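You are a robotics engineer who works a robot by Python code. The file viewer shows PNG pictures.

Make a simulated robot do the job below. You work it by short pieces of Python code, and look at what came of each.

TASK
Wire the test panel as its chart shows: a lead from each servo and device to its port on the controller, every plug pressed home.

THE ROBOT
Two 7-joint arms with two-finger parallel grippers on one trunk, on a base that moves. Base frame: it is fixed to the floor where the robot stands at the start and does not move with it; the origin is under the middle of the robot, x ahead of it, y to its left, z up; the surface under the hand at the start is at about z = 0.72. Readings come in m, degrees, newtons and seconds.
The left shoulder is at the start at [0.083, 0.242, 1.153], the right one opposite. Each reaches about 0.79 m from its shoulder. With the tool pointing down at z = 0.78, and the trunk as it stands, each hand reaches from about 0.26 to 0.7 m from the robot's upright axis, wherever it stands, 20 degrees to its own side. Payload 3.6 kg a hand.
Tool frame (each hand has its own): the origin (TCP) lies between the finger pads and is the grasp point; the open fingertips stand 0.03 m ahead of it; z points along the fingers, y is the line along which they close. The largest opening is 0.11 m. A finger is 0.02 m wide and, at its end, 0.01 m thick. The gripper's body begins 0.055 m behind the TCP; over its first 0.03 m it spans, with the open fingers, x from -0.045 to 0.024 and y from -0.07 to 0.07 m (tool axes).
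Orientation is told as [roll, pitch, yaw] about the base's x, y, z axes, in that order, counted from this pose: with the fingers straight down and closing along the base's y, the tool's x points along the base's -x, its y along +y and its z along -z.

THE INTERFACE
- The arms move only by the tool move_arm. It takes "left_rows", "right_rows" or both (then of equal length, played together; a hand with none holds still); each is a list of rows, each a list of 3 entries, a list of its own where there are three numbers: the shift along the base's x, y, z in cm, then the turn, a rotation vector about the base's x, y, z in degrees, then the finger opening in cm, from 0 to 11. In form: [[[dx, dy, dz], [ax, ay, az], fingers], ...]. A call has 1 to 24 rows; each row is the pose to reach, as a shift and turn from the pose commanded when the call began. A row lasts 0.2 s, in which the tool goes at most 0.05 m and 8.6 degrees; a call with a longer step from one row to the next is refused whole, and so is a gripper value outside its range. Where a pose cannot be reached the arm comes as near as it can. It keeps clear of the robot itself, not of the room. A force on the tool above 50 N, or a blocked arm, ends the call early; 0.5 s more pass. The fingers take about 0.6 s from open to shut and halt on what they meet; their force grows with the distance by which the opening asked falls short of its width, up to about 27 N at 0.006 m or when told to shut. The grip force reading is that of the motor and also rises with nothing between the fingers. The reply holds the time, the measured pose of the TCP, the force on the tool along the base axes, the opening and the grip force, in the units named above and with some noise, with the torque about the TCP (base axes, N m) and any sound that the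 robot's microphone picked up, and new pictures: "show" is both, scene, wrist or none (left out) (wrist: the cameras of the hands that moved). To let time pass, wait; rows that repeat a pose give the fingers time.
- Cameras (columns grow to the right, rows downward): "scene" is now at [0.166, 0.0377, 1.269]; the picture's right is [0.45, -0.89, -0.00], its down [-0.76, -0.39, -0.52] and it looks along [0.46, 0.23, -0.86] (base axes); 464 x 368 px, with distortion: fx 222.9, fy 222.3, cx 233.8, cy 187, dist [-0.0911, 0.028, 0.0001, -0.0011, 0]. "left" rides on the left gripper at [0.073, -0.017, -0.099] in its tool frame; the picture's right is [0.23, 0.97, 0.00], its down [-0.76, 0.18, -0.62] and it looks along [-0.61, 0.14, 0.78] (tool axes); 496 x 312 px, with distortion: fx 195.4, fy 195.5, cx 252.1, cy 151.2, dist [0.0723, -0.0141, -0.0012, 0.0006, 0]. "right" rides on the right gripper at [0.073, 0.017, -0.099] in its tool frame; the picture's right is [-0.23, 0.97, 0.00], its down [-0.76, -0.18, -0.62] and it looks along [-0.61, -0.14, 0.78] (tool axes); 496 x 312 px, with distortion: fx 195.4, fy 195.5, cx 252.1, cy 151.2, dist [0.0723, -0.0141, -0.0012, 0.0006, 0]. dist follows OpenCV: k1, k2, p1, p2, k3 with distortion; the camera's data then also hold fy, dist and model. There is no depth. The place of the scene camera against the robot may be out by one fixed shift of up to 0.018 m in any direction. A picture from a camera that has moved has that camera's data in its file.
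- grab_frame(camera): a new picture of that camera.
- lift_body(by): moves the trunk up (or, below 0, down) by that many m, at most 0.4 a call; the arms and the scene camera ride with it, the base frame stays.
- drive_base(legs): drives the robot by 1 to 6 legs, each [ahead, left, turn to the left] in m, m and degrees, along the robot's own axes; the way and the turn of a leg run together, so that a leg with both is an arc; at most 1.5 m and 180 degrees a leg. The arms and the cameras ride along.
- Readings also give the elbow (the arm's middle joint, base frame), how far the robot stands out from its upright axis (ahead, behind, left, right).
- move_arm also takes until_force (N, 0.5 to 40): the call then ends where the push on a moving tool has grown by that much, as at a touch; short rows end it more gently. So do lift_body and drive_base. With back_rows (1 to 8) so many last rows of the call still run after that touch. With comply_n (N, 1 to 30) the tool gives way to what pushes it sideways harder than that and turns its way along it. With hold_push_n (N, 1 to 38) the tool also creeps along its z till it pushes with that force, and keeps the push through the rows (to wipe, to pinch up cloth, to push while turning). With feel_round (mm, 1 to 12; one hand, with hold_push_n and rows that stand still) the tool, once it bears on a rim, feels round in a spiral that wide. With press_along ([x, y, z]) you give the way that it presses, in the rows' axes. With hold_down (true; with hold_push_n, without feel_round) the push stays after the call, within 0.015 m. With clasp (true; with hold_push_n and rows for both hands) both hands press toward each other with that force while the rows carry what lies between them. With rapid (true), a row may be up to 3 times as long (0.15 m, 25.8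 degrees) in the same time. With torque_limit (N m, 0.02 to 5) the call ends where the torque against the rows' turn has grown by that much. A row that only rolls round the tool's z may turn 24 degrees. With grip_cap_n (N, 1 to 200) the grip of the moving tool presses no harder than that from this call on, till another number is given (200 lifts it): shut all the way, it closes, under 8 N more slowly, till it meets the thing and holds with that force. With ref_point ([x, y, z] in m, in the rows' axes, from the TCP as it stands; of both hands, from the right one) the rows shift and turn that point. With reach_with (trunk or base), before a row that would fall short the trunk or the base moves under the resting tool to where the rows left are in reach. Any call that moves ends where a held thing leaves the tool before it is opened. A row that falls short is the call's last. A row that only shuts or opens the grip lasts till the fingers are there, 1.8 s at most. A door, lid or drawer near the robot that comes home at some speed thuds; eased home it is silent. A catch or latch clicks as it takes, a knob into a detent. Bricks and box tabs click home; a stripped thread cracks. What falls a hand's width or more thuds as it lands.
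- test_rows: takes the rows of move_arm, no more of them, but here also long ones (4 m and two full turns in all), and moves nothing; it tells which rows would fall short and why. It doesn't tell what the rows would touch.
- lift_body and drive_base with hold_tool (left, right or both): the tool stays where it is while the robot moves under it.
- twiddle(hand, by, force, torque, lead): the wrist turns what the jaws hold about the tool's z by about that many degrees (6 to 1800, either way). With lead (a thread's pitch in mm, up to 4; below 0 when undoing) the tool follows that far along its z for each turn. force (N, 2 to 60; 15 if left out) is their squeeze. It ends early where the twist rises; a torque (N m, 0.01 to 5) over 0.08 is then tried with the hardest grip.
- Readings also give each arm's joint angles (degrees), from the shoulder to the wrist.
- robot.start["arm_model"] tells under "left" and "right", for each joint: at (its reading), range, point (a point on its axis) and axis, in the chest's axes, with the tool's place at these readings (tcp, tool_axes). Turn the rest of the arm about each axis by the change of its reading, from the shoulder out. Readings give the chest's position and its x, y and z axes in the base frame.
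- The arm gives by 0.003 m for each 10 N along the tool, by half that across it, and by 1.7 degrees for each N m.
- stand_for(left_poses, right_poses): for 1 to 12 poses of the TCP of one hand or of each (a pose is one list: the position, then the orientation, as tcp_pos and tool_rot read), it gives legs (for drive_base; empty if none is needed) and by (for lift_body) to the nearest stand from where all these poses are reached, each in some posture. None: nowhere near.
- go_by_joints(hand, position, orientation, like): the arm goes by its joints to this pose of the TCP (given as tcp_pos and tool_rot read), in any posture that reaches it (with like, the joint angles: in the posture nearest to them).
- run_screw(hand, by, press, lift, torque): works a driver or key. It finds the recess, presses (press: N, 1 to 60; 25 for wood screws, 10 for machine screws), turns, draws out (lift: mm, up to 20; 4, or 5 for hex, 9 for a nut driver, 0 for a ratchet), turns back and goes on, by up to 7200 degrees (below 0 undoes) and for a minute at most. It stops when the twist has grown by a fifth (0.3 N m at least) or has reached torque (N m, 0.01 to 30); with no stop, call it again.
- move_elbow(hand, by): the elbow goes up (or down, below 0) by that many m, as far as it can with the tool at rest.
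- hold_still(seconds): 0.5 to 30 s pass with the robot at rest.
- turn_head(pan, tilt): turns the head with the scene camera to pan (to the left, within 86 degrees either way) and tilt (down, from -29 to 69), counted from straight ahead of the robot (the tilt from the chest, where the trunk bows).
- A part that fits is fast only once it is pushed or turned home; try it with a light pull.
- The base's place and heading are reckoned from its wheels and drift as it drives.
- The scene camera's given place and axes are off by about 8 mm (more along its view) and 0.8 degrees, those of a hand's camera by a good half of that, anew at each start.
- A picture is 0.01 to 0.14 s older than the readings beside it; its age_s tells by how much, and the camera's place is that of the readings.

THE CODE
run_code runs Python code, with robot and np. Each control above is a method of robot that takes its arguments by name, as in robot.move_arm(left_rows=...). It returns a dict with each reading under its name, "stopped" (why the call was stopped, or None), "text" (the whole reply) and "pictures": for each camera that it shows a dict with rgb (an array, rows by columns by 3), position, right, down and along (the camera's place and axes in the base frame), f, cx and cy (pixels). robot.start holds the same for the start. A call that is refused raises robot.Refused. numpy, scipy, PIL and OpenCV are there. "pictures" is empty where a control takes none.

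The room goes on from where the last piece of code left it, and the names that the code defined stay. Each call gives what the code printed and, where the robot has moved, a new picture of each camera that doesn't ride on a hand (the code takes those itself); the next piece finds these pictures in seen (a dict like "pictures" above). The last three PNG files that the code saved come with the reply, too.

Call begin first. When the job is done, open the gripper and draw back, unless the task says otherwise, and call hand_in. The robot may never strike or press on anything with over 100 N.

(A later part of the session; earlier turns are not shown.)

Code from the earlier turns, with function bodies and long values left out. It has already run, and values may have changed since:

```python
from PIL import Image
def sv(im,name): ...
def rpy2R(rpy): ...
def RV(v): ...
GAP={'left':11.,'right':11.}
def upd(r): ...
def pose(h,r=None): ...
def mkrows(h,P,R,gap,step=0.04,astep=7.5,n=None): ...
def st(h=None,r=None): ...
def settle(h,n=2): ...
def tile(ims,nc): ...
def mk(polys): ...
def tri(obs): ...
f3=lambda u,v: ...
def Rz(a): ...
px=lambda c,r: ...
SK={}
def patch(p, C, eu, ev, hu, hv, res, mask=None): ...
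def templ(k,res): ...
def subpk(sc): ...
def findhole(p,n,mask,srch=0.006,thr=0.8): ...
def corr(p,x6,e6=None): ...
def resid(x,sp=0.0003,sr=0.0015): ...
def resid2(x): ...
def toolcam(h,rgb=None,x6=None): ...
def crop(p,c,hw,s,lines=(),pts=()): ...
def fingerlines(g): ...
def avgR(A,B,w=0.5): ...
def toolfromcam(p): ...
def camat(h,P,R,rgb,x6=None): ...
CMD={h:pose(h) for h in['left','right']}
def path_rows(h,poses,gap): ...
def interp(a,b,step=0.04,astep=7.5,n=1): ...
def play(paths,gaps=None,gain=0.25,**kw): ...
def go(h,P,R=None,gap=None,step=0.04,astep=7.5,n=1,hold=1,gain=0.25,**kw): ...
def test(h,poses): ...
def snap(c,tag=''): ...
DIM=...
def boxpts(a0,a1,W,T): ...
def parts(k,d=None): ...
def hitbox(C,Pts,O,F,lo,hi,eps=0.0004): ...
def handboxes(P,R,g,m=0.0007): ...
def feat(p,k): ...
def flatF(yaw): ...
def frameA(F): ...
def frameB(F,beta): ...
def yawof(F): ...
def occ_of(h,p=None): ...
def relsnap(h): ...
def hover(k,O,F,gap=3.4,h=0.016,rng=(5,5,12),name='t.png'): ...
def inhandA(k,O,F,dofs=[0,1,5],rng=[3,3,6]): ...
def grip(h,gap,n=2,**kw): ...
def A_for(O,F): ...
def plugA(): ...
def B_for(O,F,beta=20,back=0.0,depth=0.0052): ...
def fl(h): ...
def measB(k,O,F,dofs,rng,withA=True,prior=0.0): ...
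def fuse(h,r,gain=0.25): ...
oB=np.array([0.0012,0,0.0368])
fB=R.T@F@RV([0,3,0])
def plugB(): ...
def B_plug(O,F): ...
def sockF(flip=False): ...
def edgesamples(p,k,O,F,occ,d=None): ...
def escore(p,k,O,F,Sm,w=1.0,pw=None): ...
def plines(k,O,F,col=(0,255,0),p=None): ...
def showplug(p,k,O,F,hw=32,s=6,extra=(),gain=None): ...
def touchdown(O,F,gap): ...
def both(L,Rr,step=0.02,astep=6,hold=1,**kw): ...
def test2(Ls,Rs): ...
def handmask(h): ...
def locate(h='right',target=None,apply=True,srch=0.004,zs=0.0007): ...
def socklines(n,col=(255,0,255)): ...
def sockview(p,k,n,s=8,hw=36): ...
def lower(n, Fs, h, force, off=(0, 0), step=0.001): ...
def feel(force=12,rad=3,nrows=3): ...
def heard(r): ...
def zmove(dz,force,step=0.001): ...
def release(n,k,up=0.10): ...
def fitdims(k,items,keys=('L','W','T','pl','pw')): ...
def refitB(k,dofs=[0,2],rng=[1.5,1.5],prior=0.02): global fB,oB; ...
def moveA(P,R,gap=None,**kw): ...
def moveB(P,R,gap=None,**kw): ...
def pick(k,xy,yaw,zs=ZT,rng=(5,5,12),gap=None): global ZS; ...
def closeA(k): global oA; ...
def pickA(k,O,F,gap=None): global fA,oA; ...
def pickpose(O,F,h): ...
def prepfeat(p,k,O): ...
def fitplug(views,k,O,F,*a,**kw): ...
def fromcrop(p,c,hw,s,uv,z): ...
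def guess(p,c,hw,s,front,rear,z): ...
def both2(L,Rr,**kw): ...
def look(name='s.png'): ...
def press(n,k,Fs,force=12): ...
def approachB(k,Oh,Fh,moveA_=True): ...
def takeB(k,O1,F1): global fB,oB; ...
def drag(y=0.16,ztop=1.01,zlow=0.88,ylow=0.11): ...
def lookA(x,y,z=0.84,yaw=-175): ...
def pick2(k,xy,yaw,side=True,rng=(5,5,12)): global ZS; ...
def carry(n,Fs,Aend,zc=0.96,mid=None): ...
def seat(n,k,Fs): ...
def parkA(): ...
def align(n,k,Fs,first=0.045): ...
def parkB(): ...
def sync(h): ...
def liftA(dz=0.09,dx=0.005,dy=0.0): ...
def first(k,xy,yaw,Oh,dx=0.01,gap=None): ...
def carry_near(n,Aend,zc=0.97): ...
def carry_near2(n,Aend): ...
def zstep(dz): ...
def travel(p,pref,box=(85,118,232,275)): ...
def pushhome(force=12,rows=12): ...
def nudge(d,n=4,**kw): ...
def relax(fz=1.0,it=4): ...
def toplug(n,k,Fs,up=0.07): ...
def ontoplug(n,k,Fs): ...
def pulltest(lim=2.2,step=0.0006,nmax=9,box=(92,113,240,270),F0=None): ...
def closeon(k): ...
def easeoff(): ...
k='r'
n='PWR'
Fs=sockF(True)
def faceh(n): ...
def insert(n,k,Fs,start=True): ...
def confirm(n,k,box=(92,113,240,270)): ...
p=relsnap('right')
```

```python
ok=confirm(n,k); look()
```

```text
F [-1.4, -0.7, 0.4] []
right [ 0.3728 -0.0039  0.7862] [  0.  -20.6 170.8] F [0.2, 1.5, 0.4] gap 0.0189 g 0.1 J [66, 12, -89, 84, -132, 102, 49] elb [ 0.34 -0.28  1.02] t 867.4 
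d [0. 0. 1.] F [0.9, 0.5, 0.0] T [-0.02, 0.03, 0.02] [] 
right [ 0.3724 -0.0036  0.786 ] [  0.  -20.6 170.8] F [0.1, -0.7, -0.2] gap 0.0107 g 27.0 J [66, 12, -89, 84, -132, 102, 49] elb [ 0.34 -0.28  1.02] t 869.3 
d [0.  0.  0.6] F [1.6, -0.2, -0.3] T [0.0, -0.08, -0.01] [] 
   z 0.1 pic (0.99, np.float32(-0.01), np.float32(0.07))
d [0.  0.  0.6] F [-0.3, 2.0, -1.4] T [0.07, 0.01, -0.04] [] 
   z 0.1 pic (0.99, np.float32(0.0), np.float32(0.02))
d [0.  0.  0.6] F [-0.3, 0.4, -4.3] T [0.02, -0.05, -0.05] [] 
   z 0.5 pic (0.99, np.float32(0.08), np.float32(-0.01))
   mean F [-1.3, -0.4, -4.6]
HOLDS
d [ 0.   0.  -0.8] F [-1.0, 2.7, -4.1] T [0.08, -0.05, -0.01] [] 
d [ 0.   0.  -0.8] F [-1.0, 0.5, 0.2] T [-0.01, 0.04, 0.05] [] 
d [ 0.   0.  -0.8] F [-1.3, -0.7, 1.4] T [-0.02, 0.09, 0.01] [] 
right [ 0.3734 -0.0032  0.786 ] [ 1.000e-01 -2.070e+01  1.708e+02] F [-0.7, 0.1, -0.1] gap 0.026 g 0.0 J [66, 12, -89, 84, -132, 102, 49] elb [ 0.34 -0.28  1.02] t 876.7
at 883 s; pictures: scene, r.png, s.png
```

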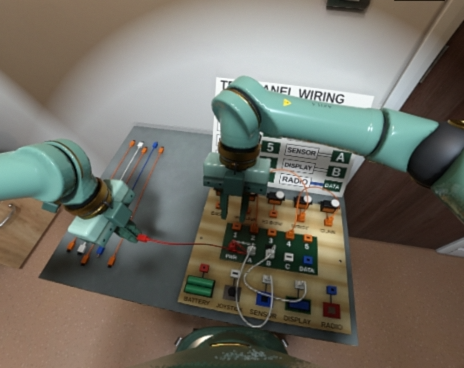

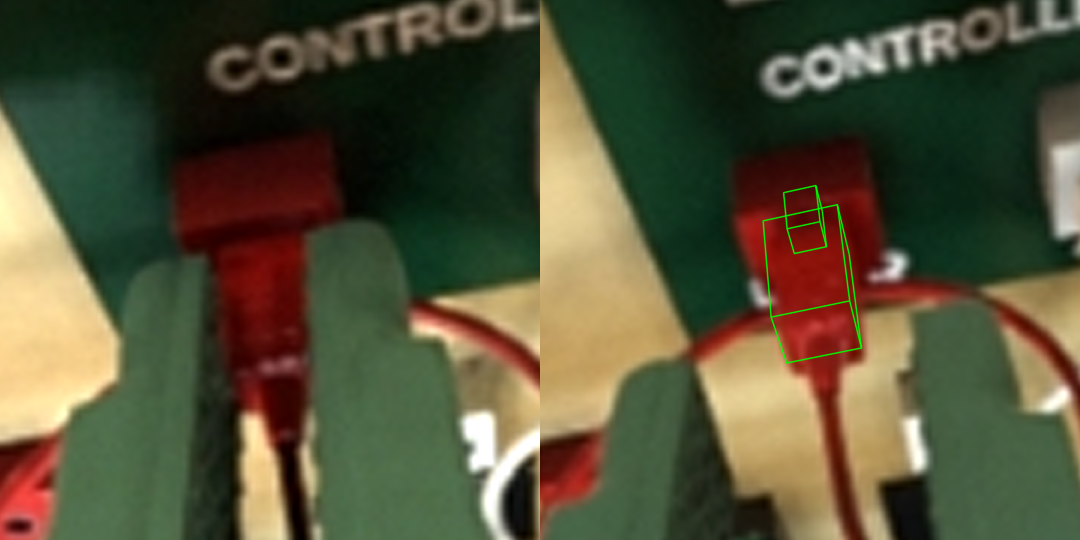

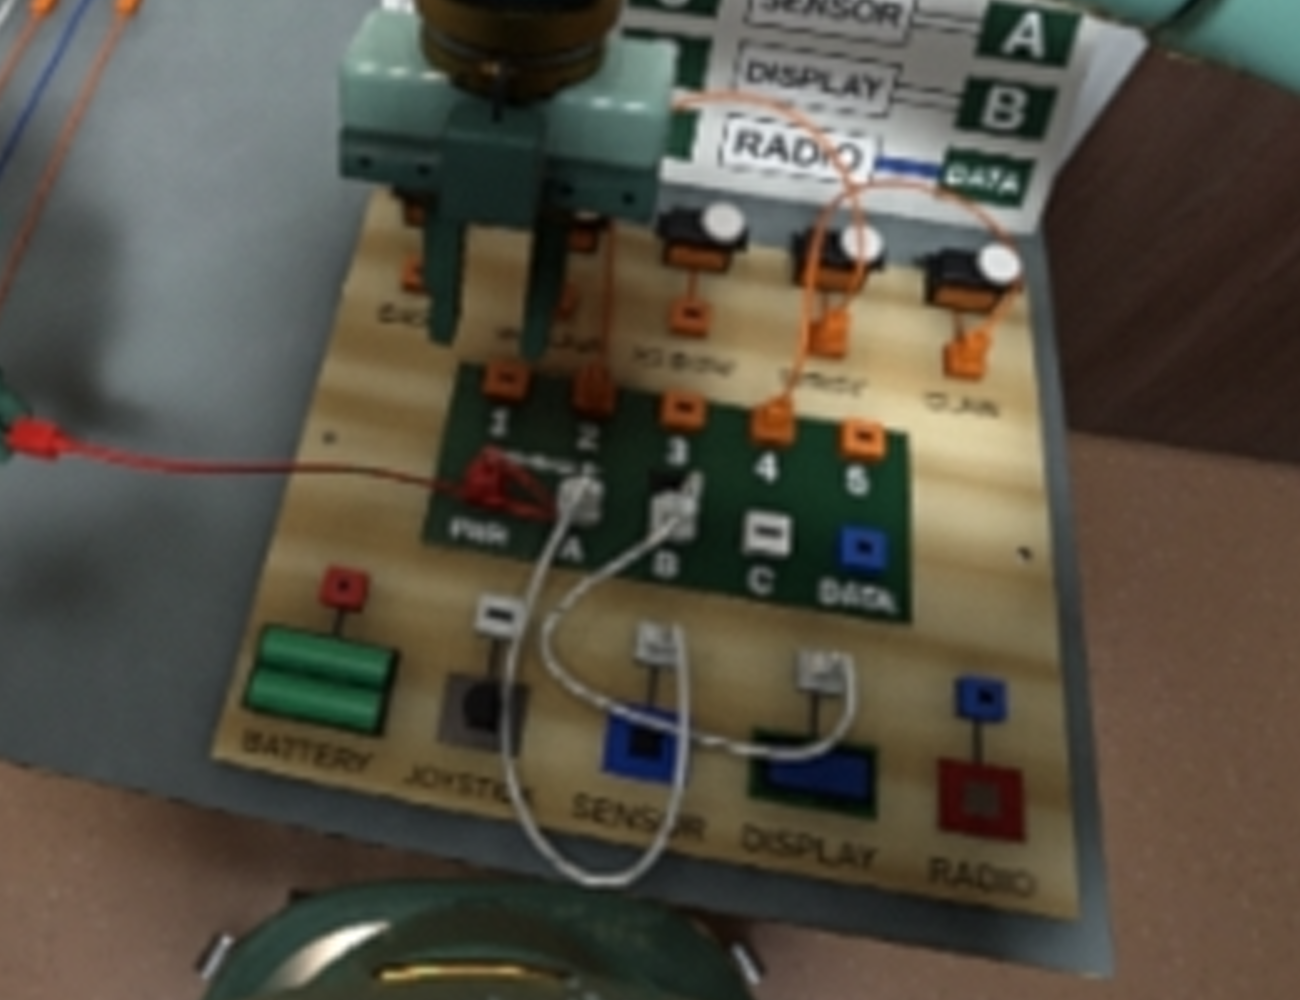

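```python
moveB([0.39,-0.08,0.97],rpy2R([0,10,-110]),gap=3.2,hold=0)
res=approachB(k,np.array([0.385,0.185,0.915]),Rz(92)@RV([0,20,0])); st(); look()
```

```text
score 0.56 shift [-0.4  0.1 -0.8  0.2] in tool [ 1.7 -0.  49.3] [ 0.   0.3 -0. ]
left [0.3847 0.2042 0.9319] [ -0.1 -19.8 -88.1] F [-0.1, 0.0, -0.4] gap 0.0041 g 26.9 J [80, 64, -85, 127, 109, -81, -4] elb [0.22 0.51 1.14] t 891.4 
right [0.3862 0.1452 0.9426] [  0.   50.2 -87.9] F [-0.3, 0.3, -0.8] gap 0.0321 g 0.1 J [69, 13, -81, 104, -126, 56, -23] elb [ 0.35 -0.28  1.04] t 891.4
at 891 s; pictures: scene, t.png, s.png
```

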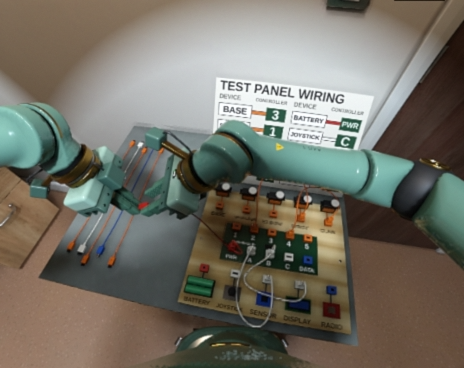

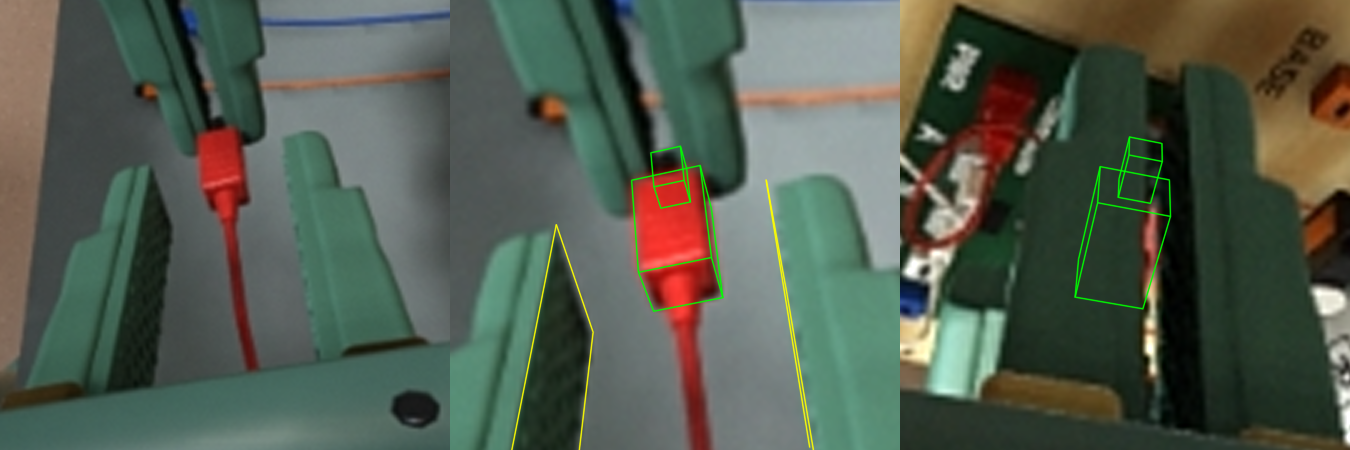

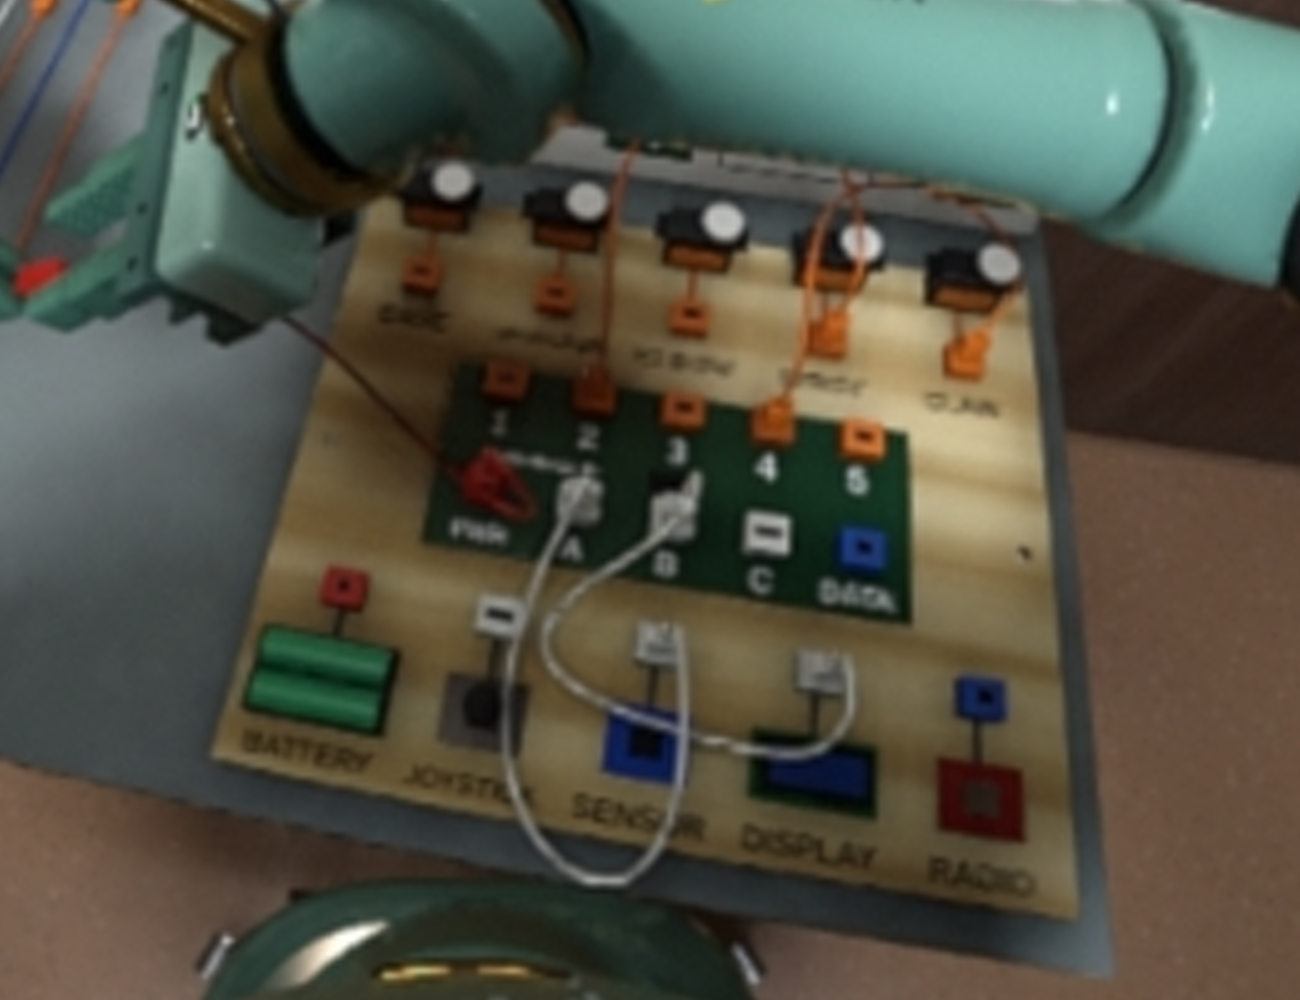

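```python
n='BATTERY'
if takeB(k,*res):
    moveA([0.44,0.33,0.95],rpy2R([0,-5,-80]),gap=5,hold=0)
    moveB(*B_plug(np.array([0.385,0.17,0.89]),Rz(45)@RV([0,60,0])),step=0.02,astep=6,hold=0); look('l.png')
    moveB(*B_plug(np.array([0.345,0.13,0.85]),Fs),step=0.02,astep=6); st(); look()
```

```text
score 0.54 shift [-0.4  0.5 -1.1] in tool [ 0.9 -0.5 39.6] [-0.   0.2  0. ]
right [0.3863 0.1549 0.9347] [  0.   50.2 -87.9] F [-1.9, 0.3, 0.1] gap 0.0111 g 27.6 J [68, 12, -82, 102, -127, 55, -23] elb [ 0.34 -0.28  1.04] t 894.0 
left [0.3847 0.2044 0.9327] [ -0.1 -19.8 -88. ] F [1.0, 0.2, -0.2] gap 0.0503 g 0.0 J [80, 64, -84, 127, 109, -81, -4] elb [0.22 0.51 1.14] t 895.2 
in B [ 1.4 -0.  37.3] beta 19.1 score 0.49
left [0.4402 0.3288 0.9505] [  0.   -5.4 -80.4] F [0.0, 0.2, 0.0] gap 0.0503 g 0.0 J [86, 69, -84, 112, 118, -99, -7] elb [0.21 0.53 1.16] t 903.5 
right [0.3567 0.1274 0.8848] [-1.000e-01 -1.890e+01  1.701e+02] F [-0.1, 0.0, 0.1] gap 0.0111 g 27.2 J [74, -9, -84, 75, -134, 113, 56] elb [ 0.35 -0.17  1.06] t 903.5
at 904 s; pictures: scene, t.png, l.png, s.png
```

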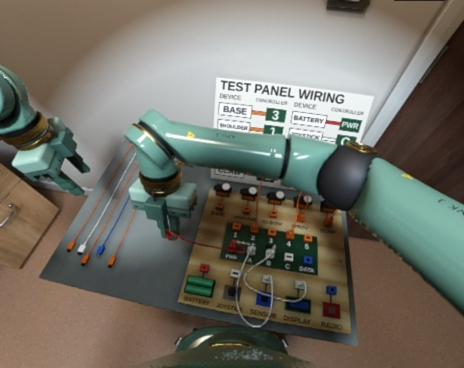

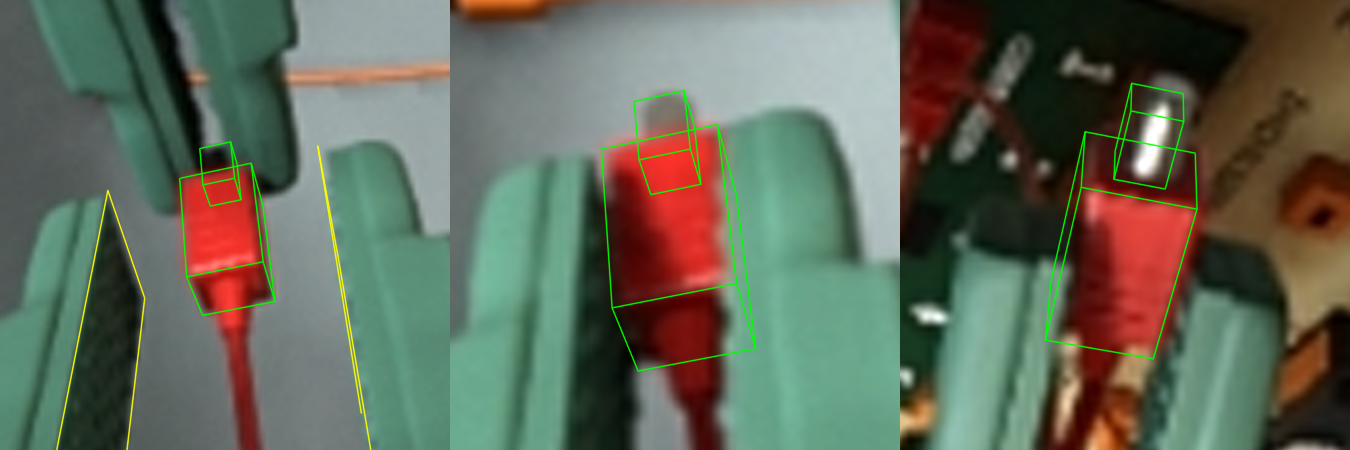

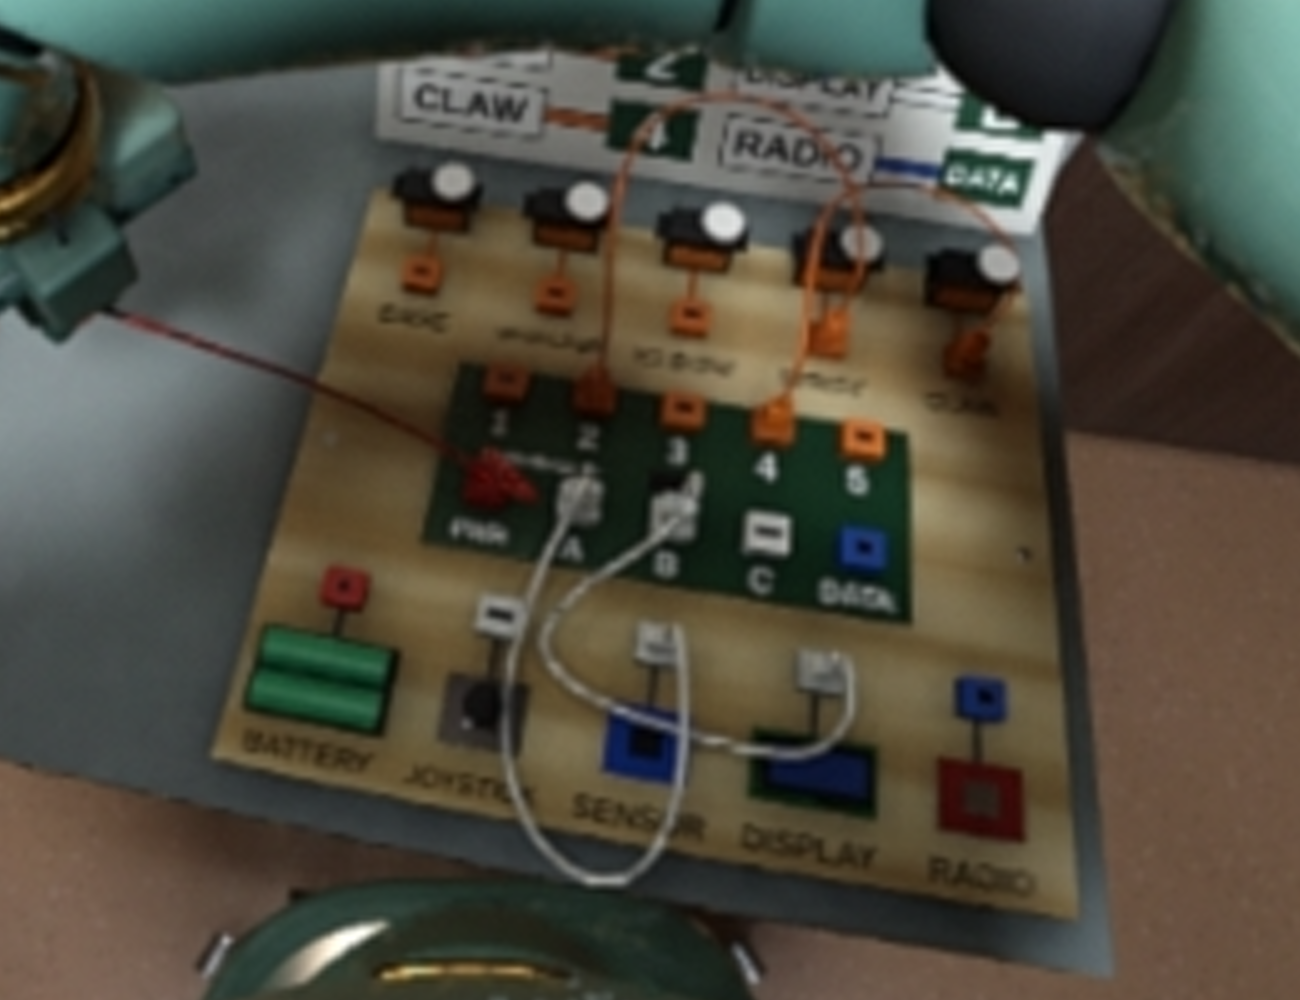

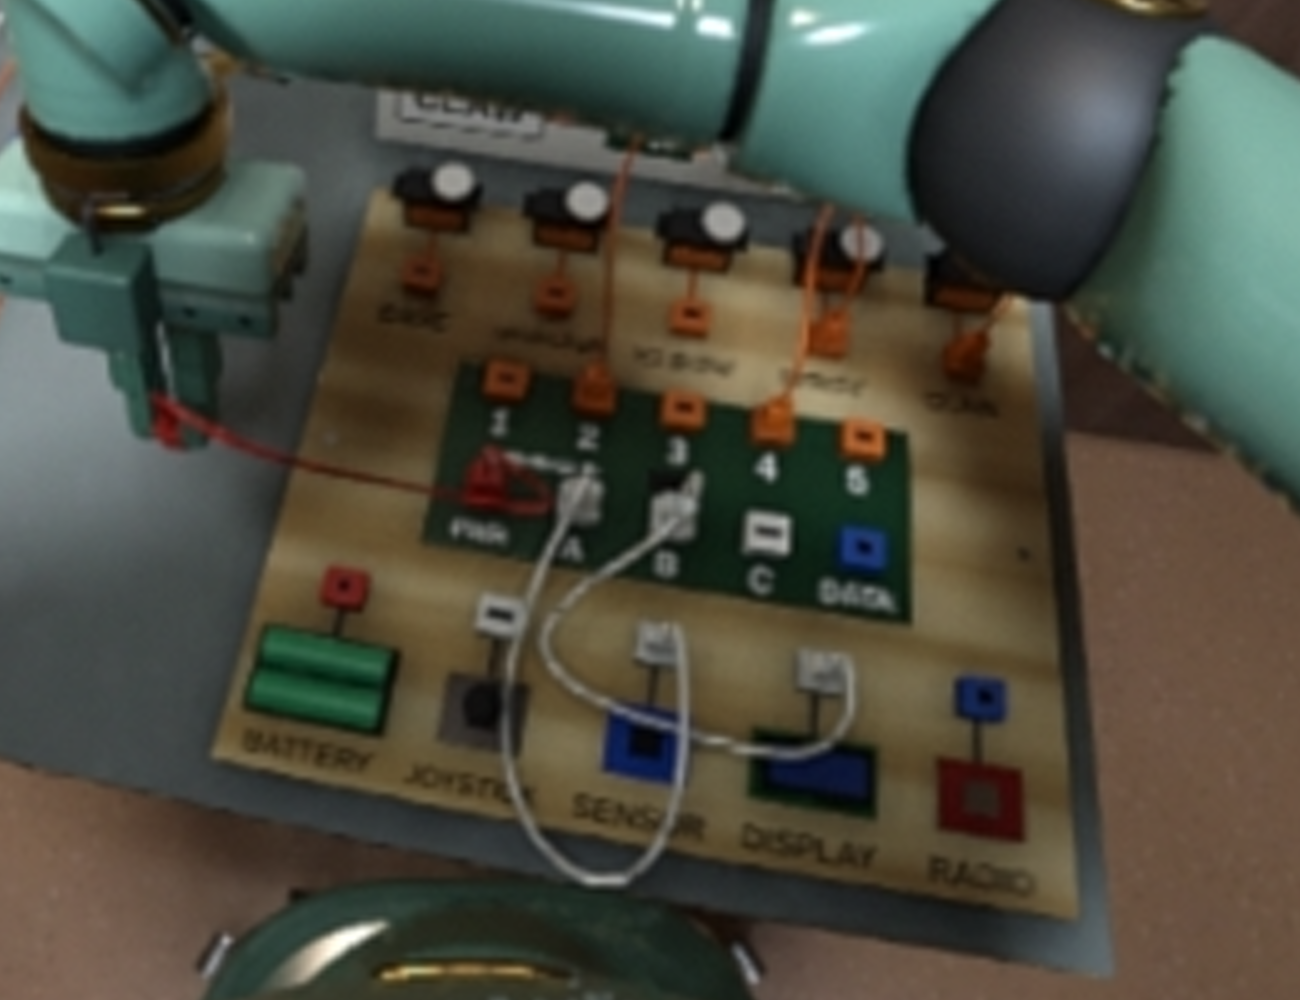

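```python
moveB(*B_plug(np.array([0.335,0.115,0.80]),Fs),step=0.015,hold=0); look('l.png')
align(n,k,Fs,first=0.04); look()
```

```text
refit [ 0.8 -0.2] score 0.48
holes {'BATTERY': [-0.4, -0.4], 'JOYSTICK': [-0.1, -0.5]} corr [ 0.3  0.4 -0.1]
holes {'JOYSTICK': [-0.9, 0.4]} corr [ 0.8 -0.6 -0. ]
right [0.3223 0.0644 0.7936] [ 1.000e-01 -1.910e+01  1.703e+02] F [0.0, 0.8, 0.9] gap 0.0111 g 27.0 J [62, 3, -88, 86, -140, 105, 59] elb [ 0.33 -0.23  1.  ] t 909.8
at 910 s; pictures: scene, l.png, t.png, s.png
```

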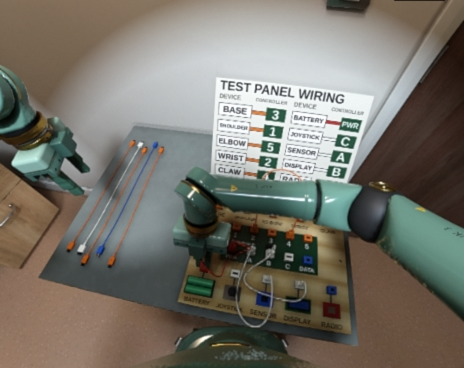

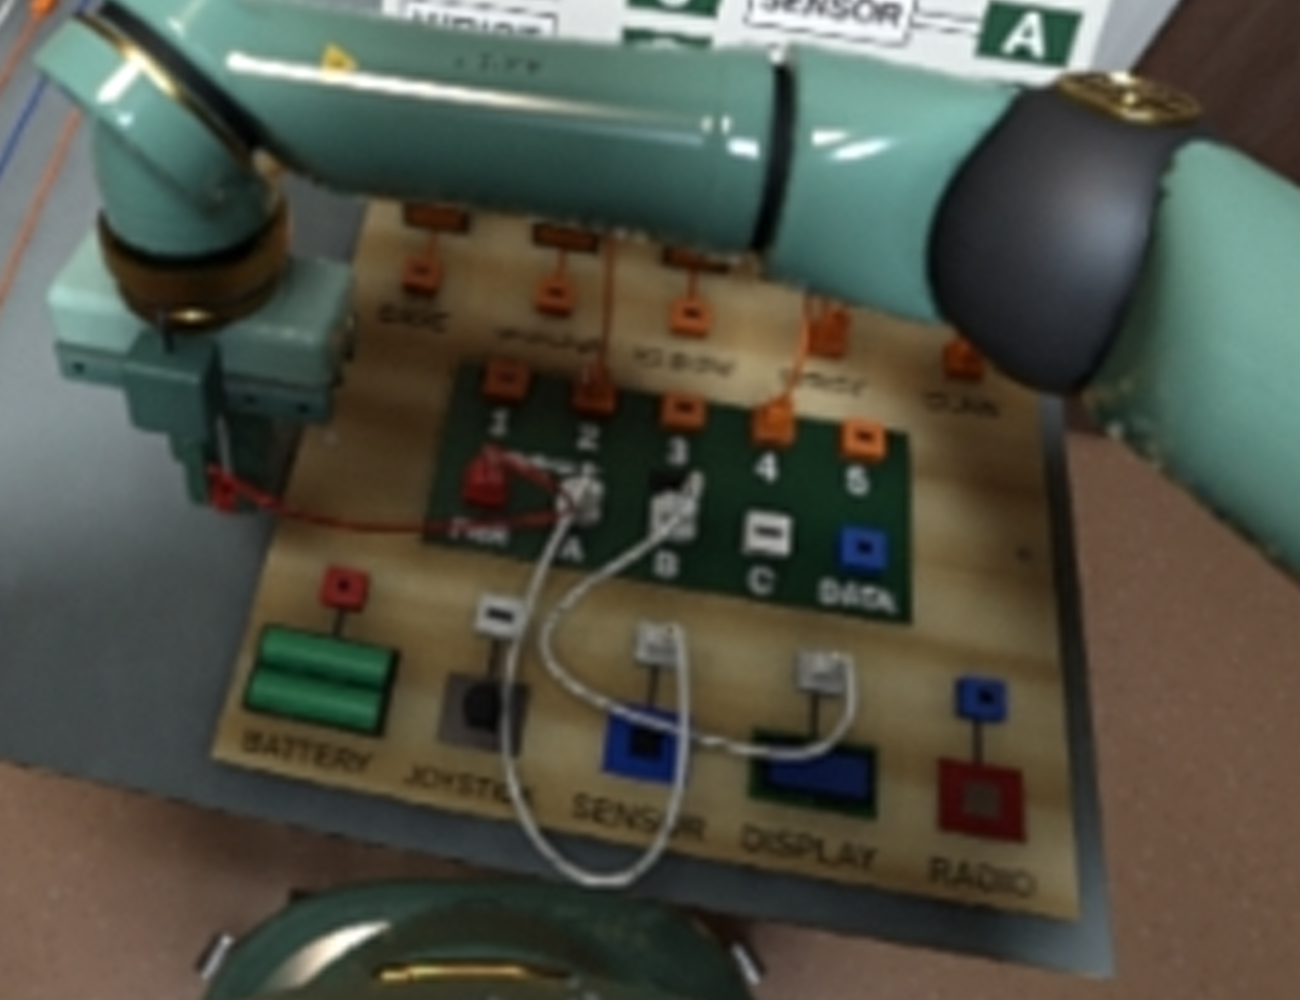

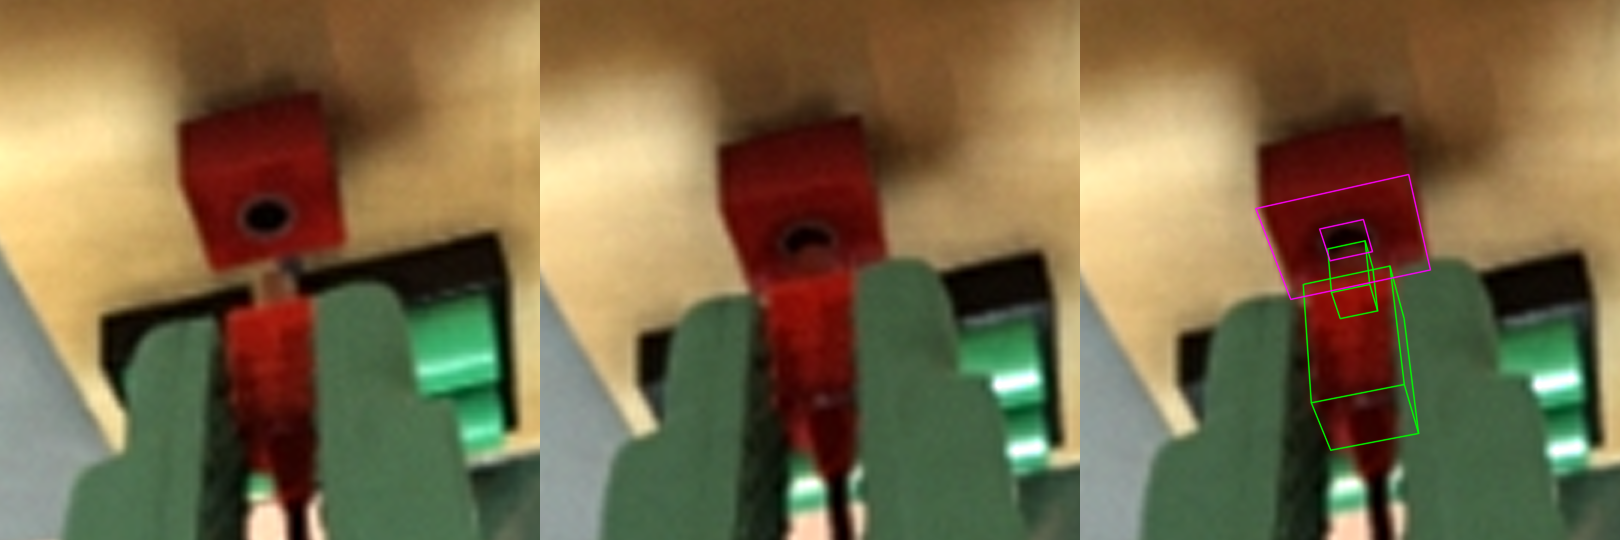

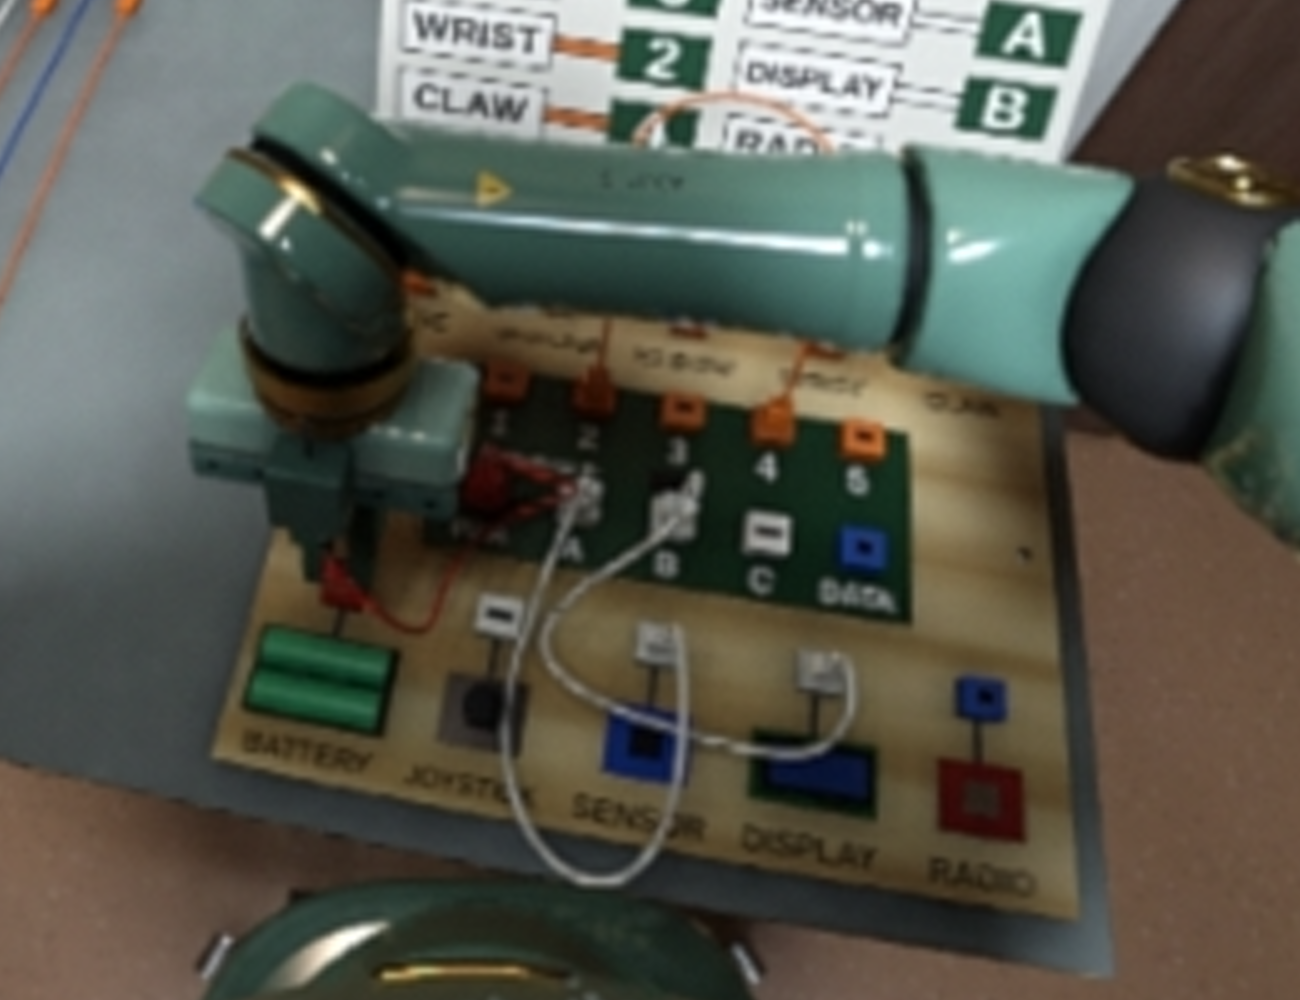

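```python
def plugin(n,k,Fs):
    s=insert(n,k,Fs)
    if not s:
        r=feel(10,2.5); s=any('snap' in l or 'click' in l for l in heard(r)); print('h',round(faceh(n),1))
        p=relsnap('right'); sv(sockview(p,k,n,6,45),'t.png')
    if s and faceh(n)<3: return confirm(n,k)
    print('NO SNAP'); return False
ok=plugin(n,k,Fs); look()
```

```text
7.9 [2.1, 1.4, 1.9]  | 9.2 [2.2, 1.4, 2.8]  | 8.9 [0.9, 0.7, 2.8]  | 8.6 [1.3, -0.4, 3.7]  | 7.0 [2.4, 0.1, 4.6]  | 6.6 [1.4, -0.4, 5.9]  | 5.0 [1.6, 0.6, 7.3]  | 
snap False h 5.0
moved [ 0.3 -0.4 -4.2] turn [ 0.   0.1 -0. ] F [-0.6, 0.0, 1.7] t 920.4
['the right tool went since the first touch: [0.0002, 0.0001, -0.0047]', 'heard: snap', 'stopped in row 3 (right hand): it sank and bears again, or is held from two sides; the commanded pose is now the measured one']
h 0.8
F [-0.7, 0.3, 1.4] []
right [0.3225 0.0653 0.7815] [  0.  -19.2 170.2] F [-0.7, 0.0, 0.2] gap 0.0188 g 0.1 J [62, 2, -89, 84, -140, 103, 59] elb [ 0.32 -0.23  1.  ] t 921.9 
d [0. 0. 1.] F [0.1, 0.3, -0.2] T [0.02, -0.01, -0.01] [] 
right [0.3224 0.0673 0.7827] [  0.2 -19.3 170.2] F [-1.1, -1.2, -0.1] gap 0.011 g 27.6 J [62, 2, -89, 84, -140, 104, 59] elb [ 0.32 -0.23  1.  ] t 923.8 
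d [0.  0.  0.6] F [-0.6, 0.6, -0.5] T [-0.01, 0.02, 0.02] [] 
   z 0.0 pic (1.0, np.float32(-0.0), np.float32(0.04))
d [0.  0.  0.6] F [-1.7, 0.0, -3.4] T [-0.08, 0.0, 0.03] [] 
   z 0.0 pic (0.99, np.float32(-0.01), np.float32(-0.01))
   mean F [-0.9, -0.9, -2.8]
HOLDS
d [ 0.   0.  -0.8] F [-1.8, -1.0, -0.5] T [-0.03, 0.02, 0.01] [] 
d [ 0.   0.  -0.8] F [-0.7, 1.1, 0.1] T [0.08, 0.04, 0.0] [] 
d [ 0.   0.  -0.8] F [-1.1, 1.1, 1.4] T [0.05, 0.08, -0.02] [] 
right [0.3243 0.0669 0.7811] [  0.2 -19.3 170.2] F [-0.8, 0.2, -0.7] gap 0.0259 g 0.1 J [62, 2, -89, 84, -139, 103, 58] elb [ 0.32 -0.22  1.  ] t 930.1
at 936 s; pictures: scene, t.png, r.png, s.png
```

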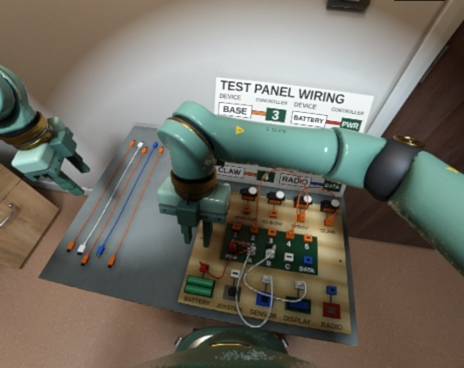

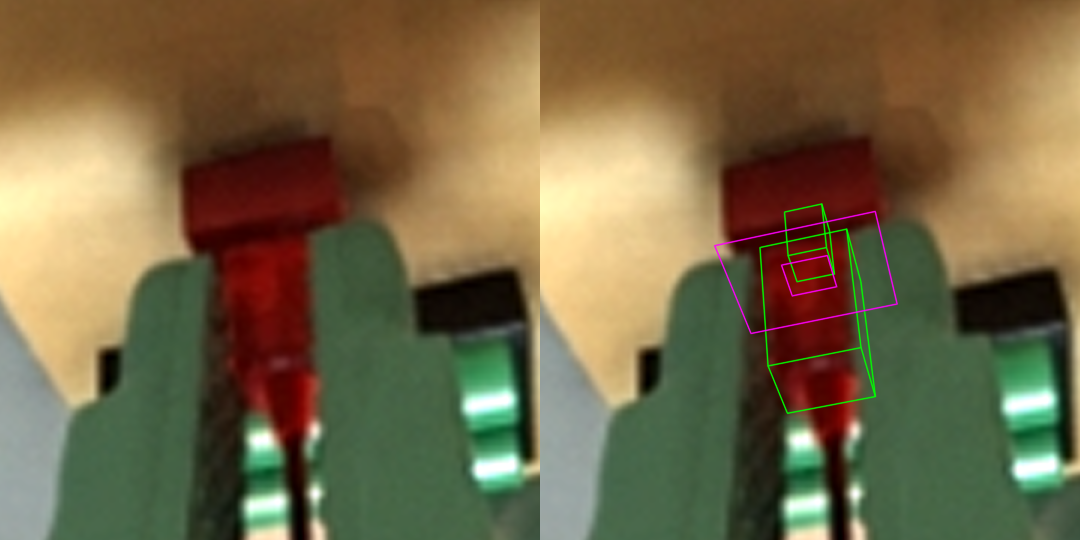

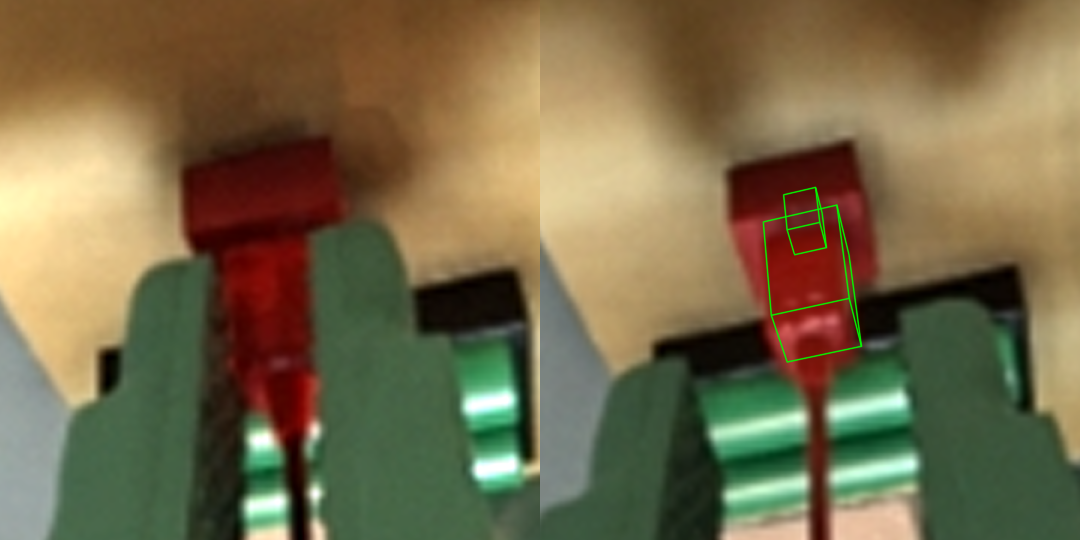

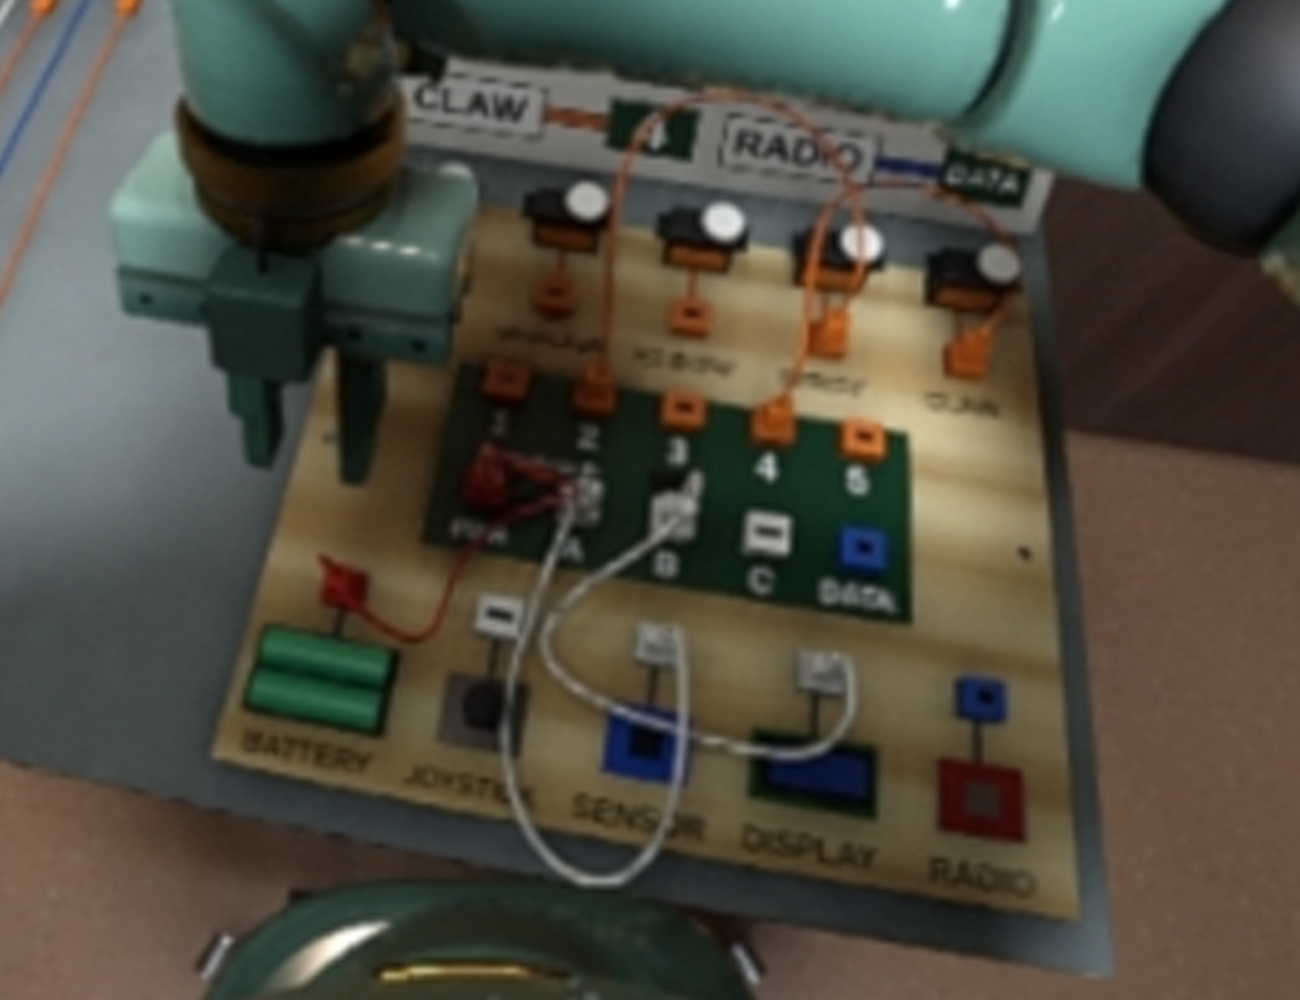

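```python
moveB([0.39,-0.05,0.97],rpy2R([0,10,-110]),gap=3.2,hold=0)
k='o'; res=first(k,(0.316,0.316),171,[0.35,0.18,0.87],dx=0.03)
```

```text
plug [0.3167 0.3167 0.724 ] 172.0 score 0.55 shift [-0.6 -0.9  1. ]
STOPPED stopped in row 10 (left hand): the force on the tool changed by as much as was asked; the commanded pose now lies on the row's line, as far along as the tool got
touch at 0.7205 [-1.3, -0.9, 1.1]
score 0.5 shift [-0.3  1.  -1. ] in tool [-12.1  -0.9  27.5] [ 0. -0. -1.]
left [0.3058 0.3177 0.7509] [ 0.1 -0.3 -8.1] F [0.2, 0.5, 0.8] gap 0.0071 g 27.2 J [62, 70, -101, 122, 71, -71, 76] elb [0.18 0.52 1.1 ] t 948.9 
True
score 0.56 shift [ 0.2  0.  -0.2  1.9] in tool [ 1.6 -0.5 49.8] [-0.   1.9 -0. ]
left [0.3445 0.1953 0.8912] [ -0.2 -12.2 -70. ] F [1.0, -0.9, 0.4] gap 0.0071 g 27.0 J [78, 62, -91, 136, 93, -85, 31] elb [0.23 0.5  1.12] t 957.8 
right [0.366  0.1404 0.8941] [  0.1  58.  -70.1] F [-0.4, -0.2, -0.4] gap 0.0322 g 0.0 J [62, 13, -80, 93, -99, 55, -65] elb [ 0.33 -0.29  1.01] t 957.8
at 958 s; pictures: scene, r.png, l.png, t.png
```

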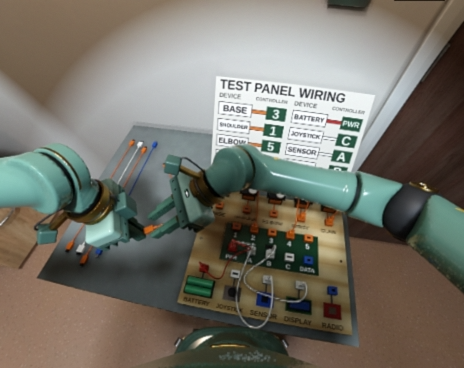

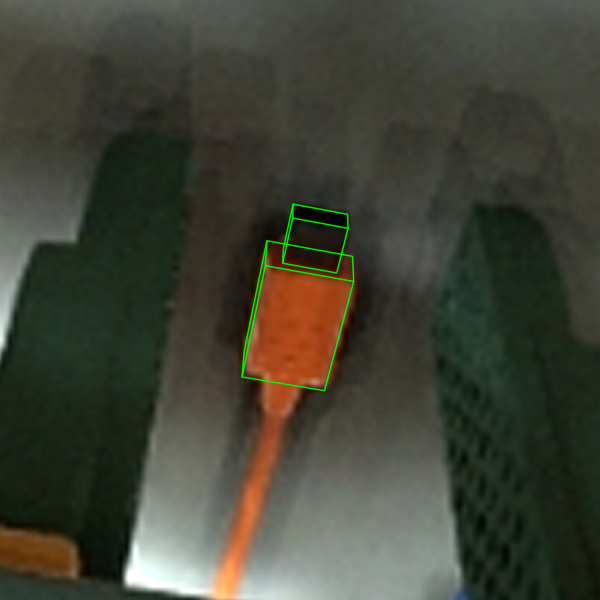

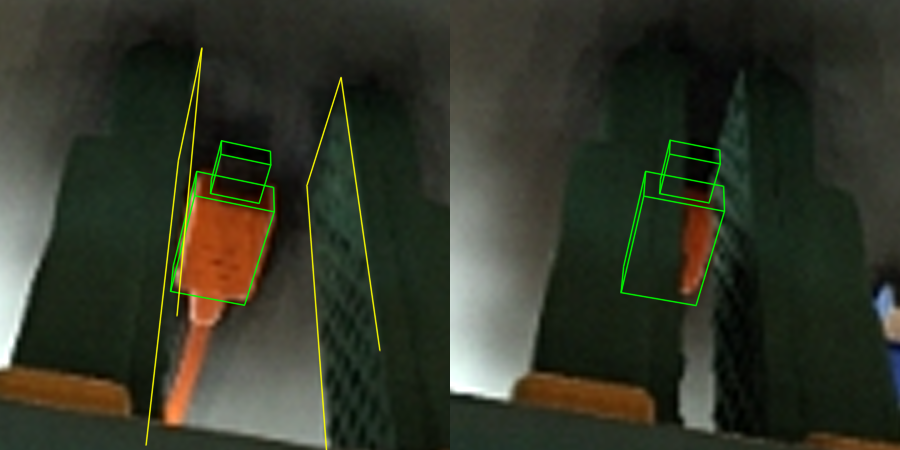

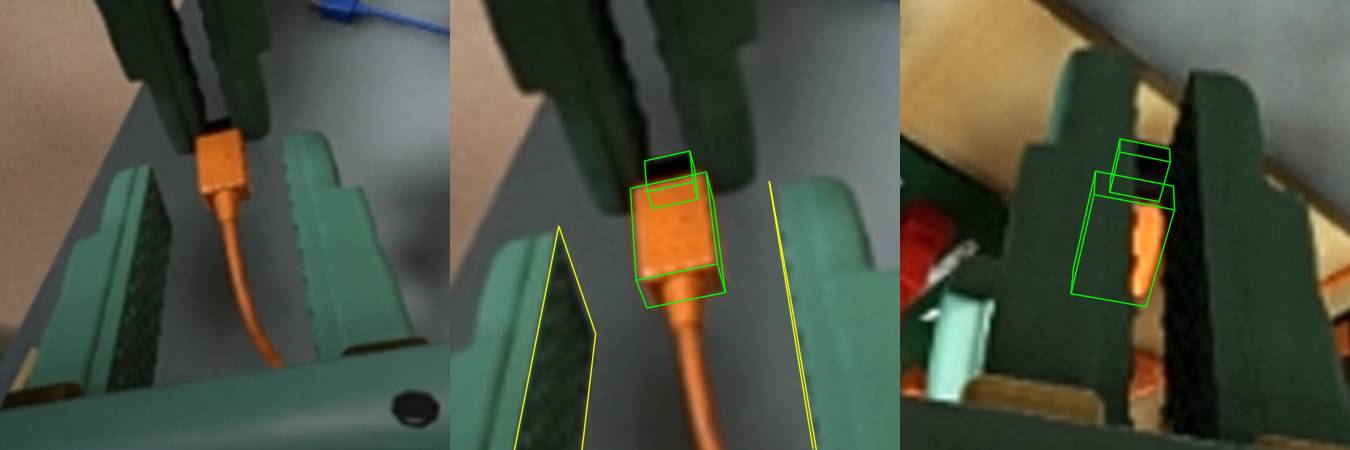

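```python
if takeB(k,*res):
    drag(0.18,1.0,0.88,0.12); p=lookA(0.55,0.17)
```

```text
score 0.55 shift [ 0.2  0.1 -0.5] in tool [ 1.6 -0.1 40. ] [-0.   1.9 -0. ]
right [0.3614 0.1501 0.8835] [  0.1  58.  -70.1] F [0.2, 0.1, -0.5] gap 0.012 g 26.9 J [62, 12, -81, 91, -99, 54, -65] elb [ 0.33 -0.28  1.  ] t 960.2 
left [0.3453 0.1947 0.892 ] [ -0.2 -12.2 -70. ] F [0.0, -0.5, -0.1] gap 0.0498 g 0.1 J [78, 62, -91, 136, 93, -85, 31] elb [0.24 0.5  1.12] t 961.4 
in B [ 1.8 -0.  36.6] beta 17.5 score 0.6
left [0.5502 0.1695 0.84  ] [   0.2   -0.3 -175. ] F [-0.2, -0.4, -0.6] gap 0.0799 g 0.1 J [77, 28, -84, 77, 103, -97, -97] elb [0.34 0.37 1.08] t 974.0 
right [0.3114 0.1146 0.9169] [ -0.1  10.7 -29.8] F [-0.2, -0.1, -0.6] gap 0.012 g 27.3 J [96, -6, -103, 97, -109, 83, -73] elb [ 0.38 -0.18  1.17] t 974.0
at 974 s; pictures: scene, t.png, l.png
```

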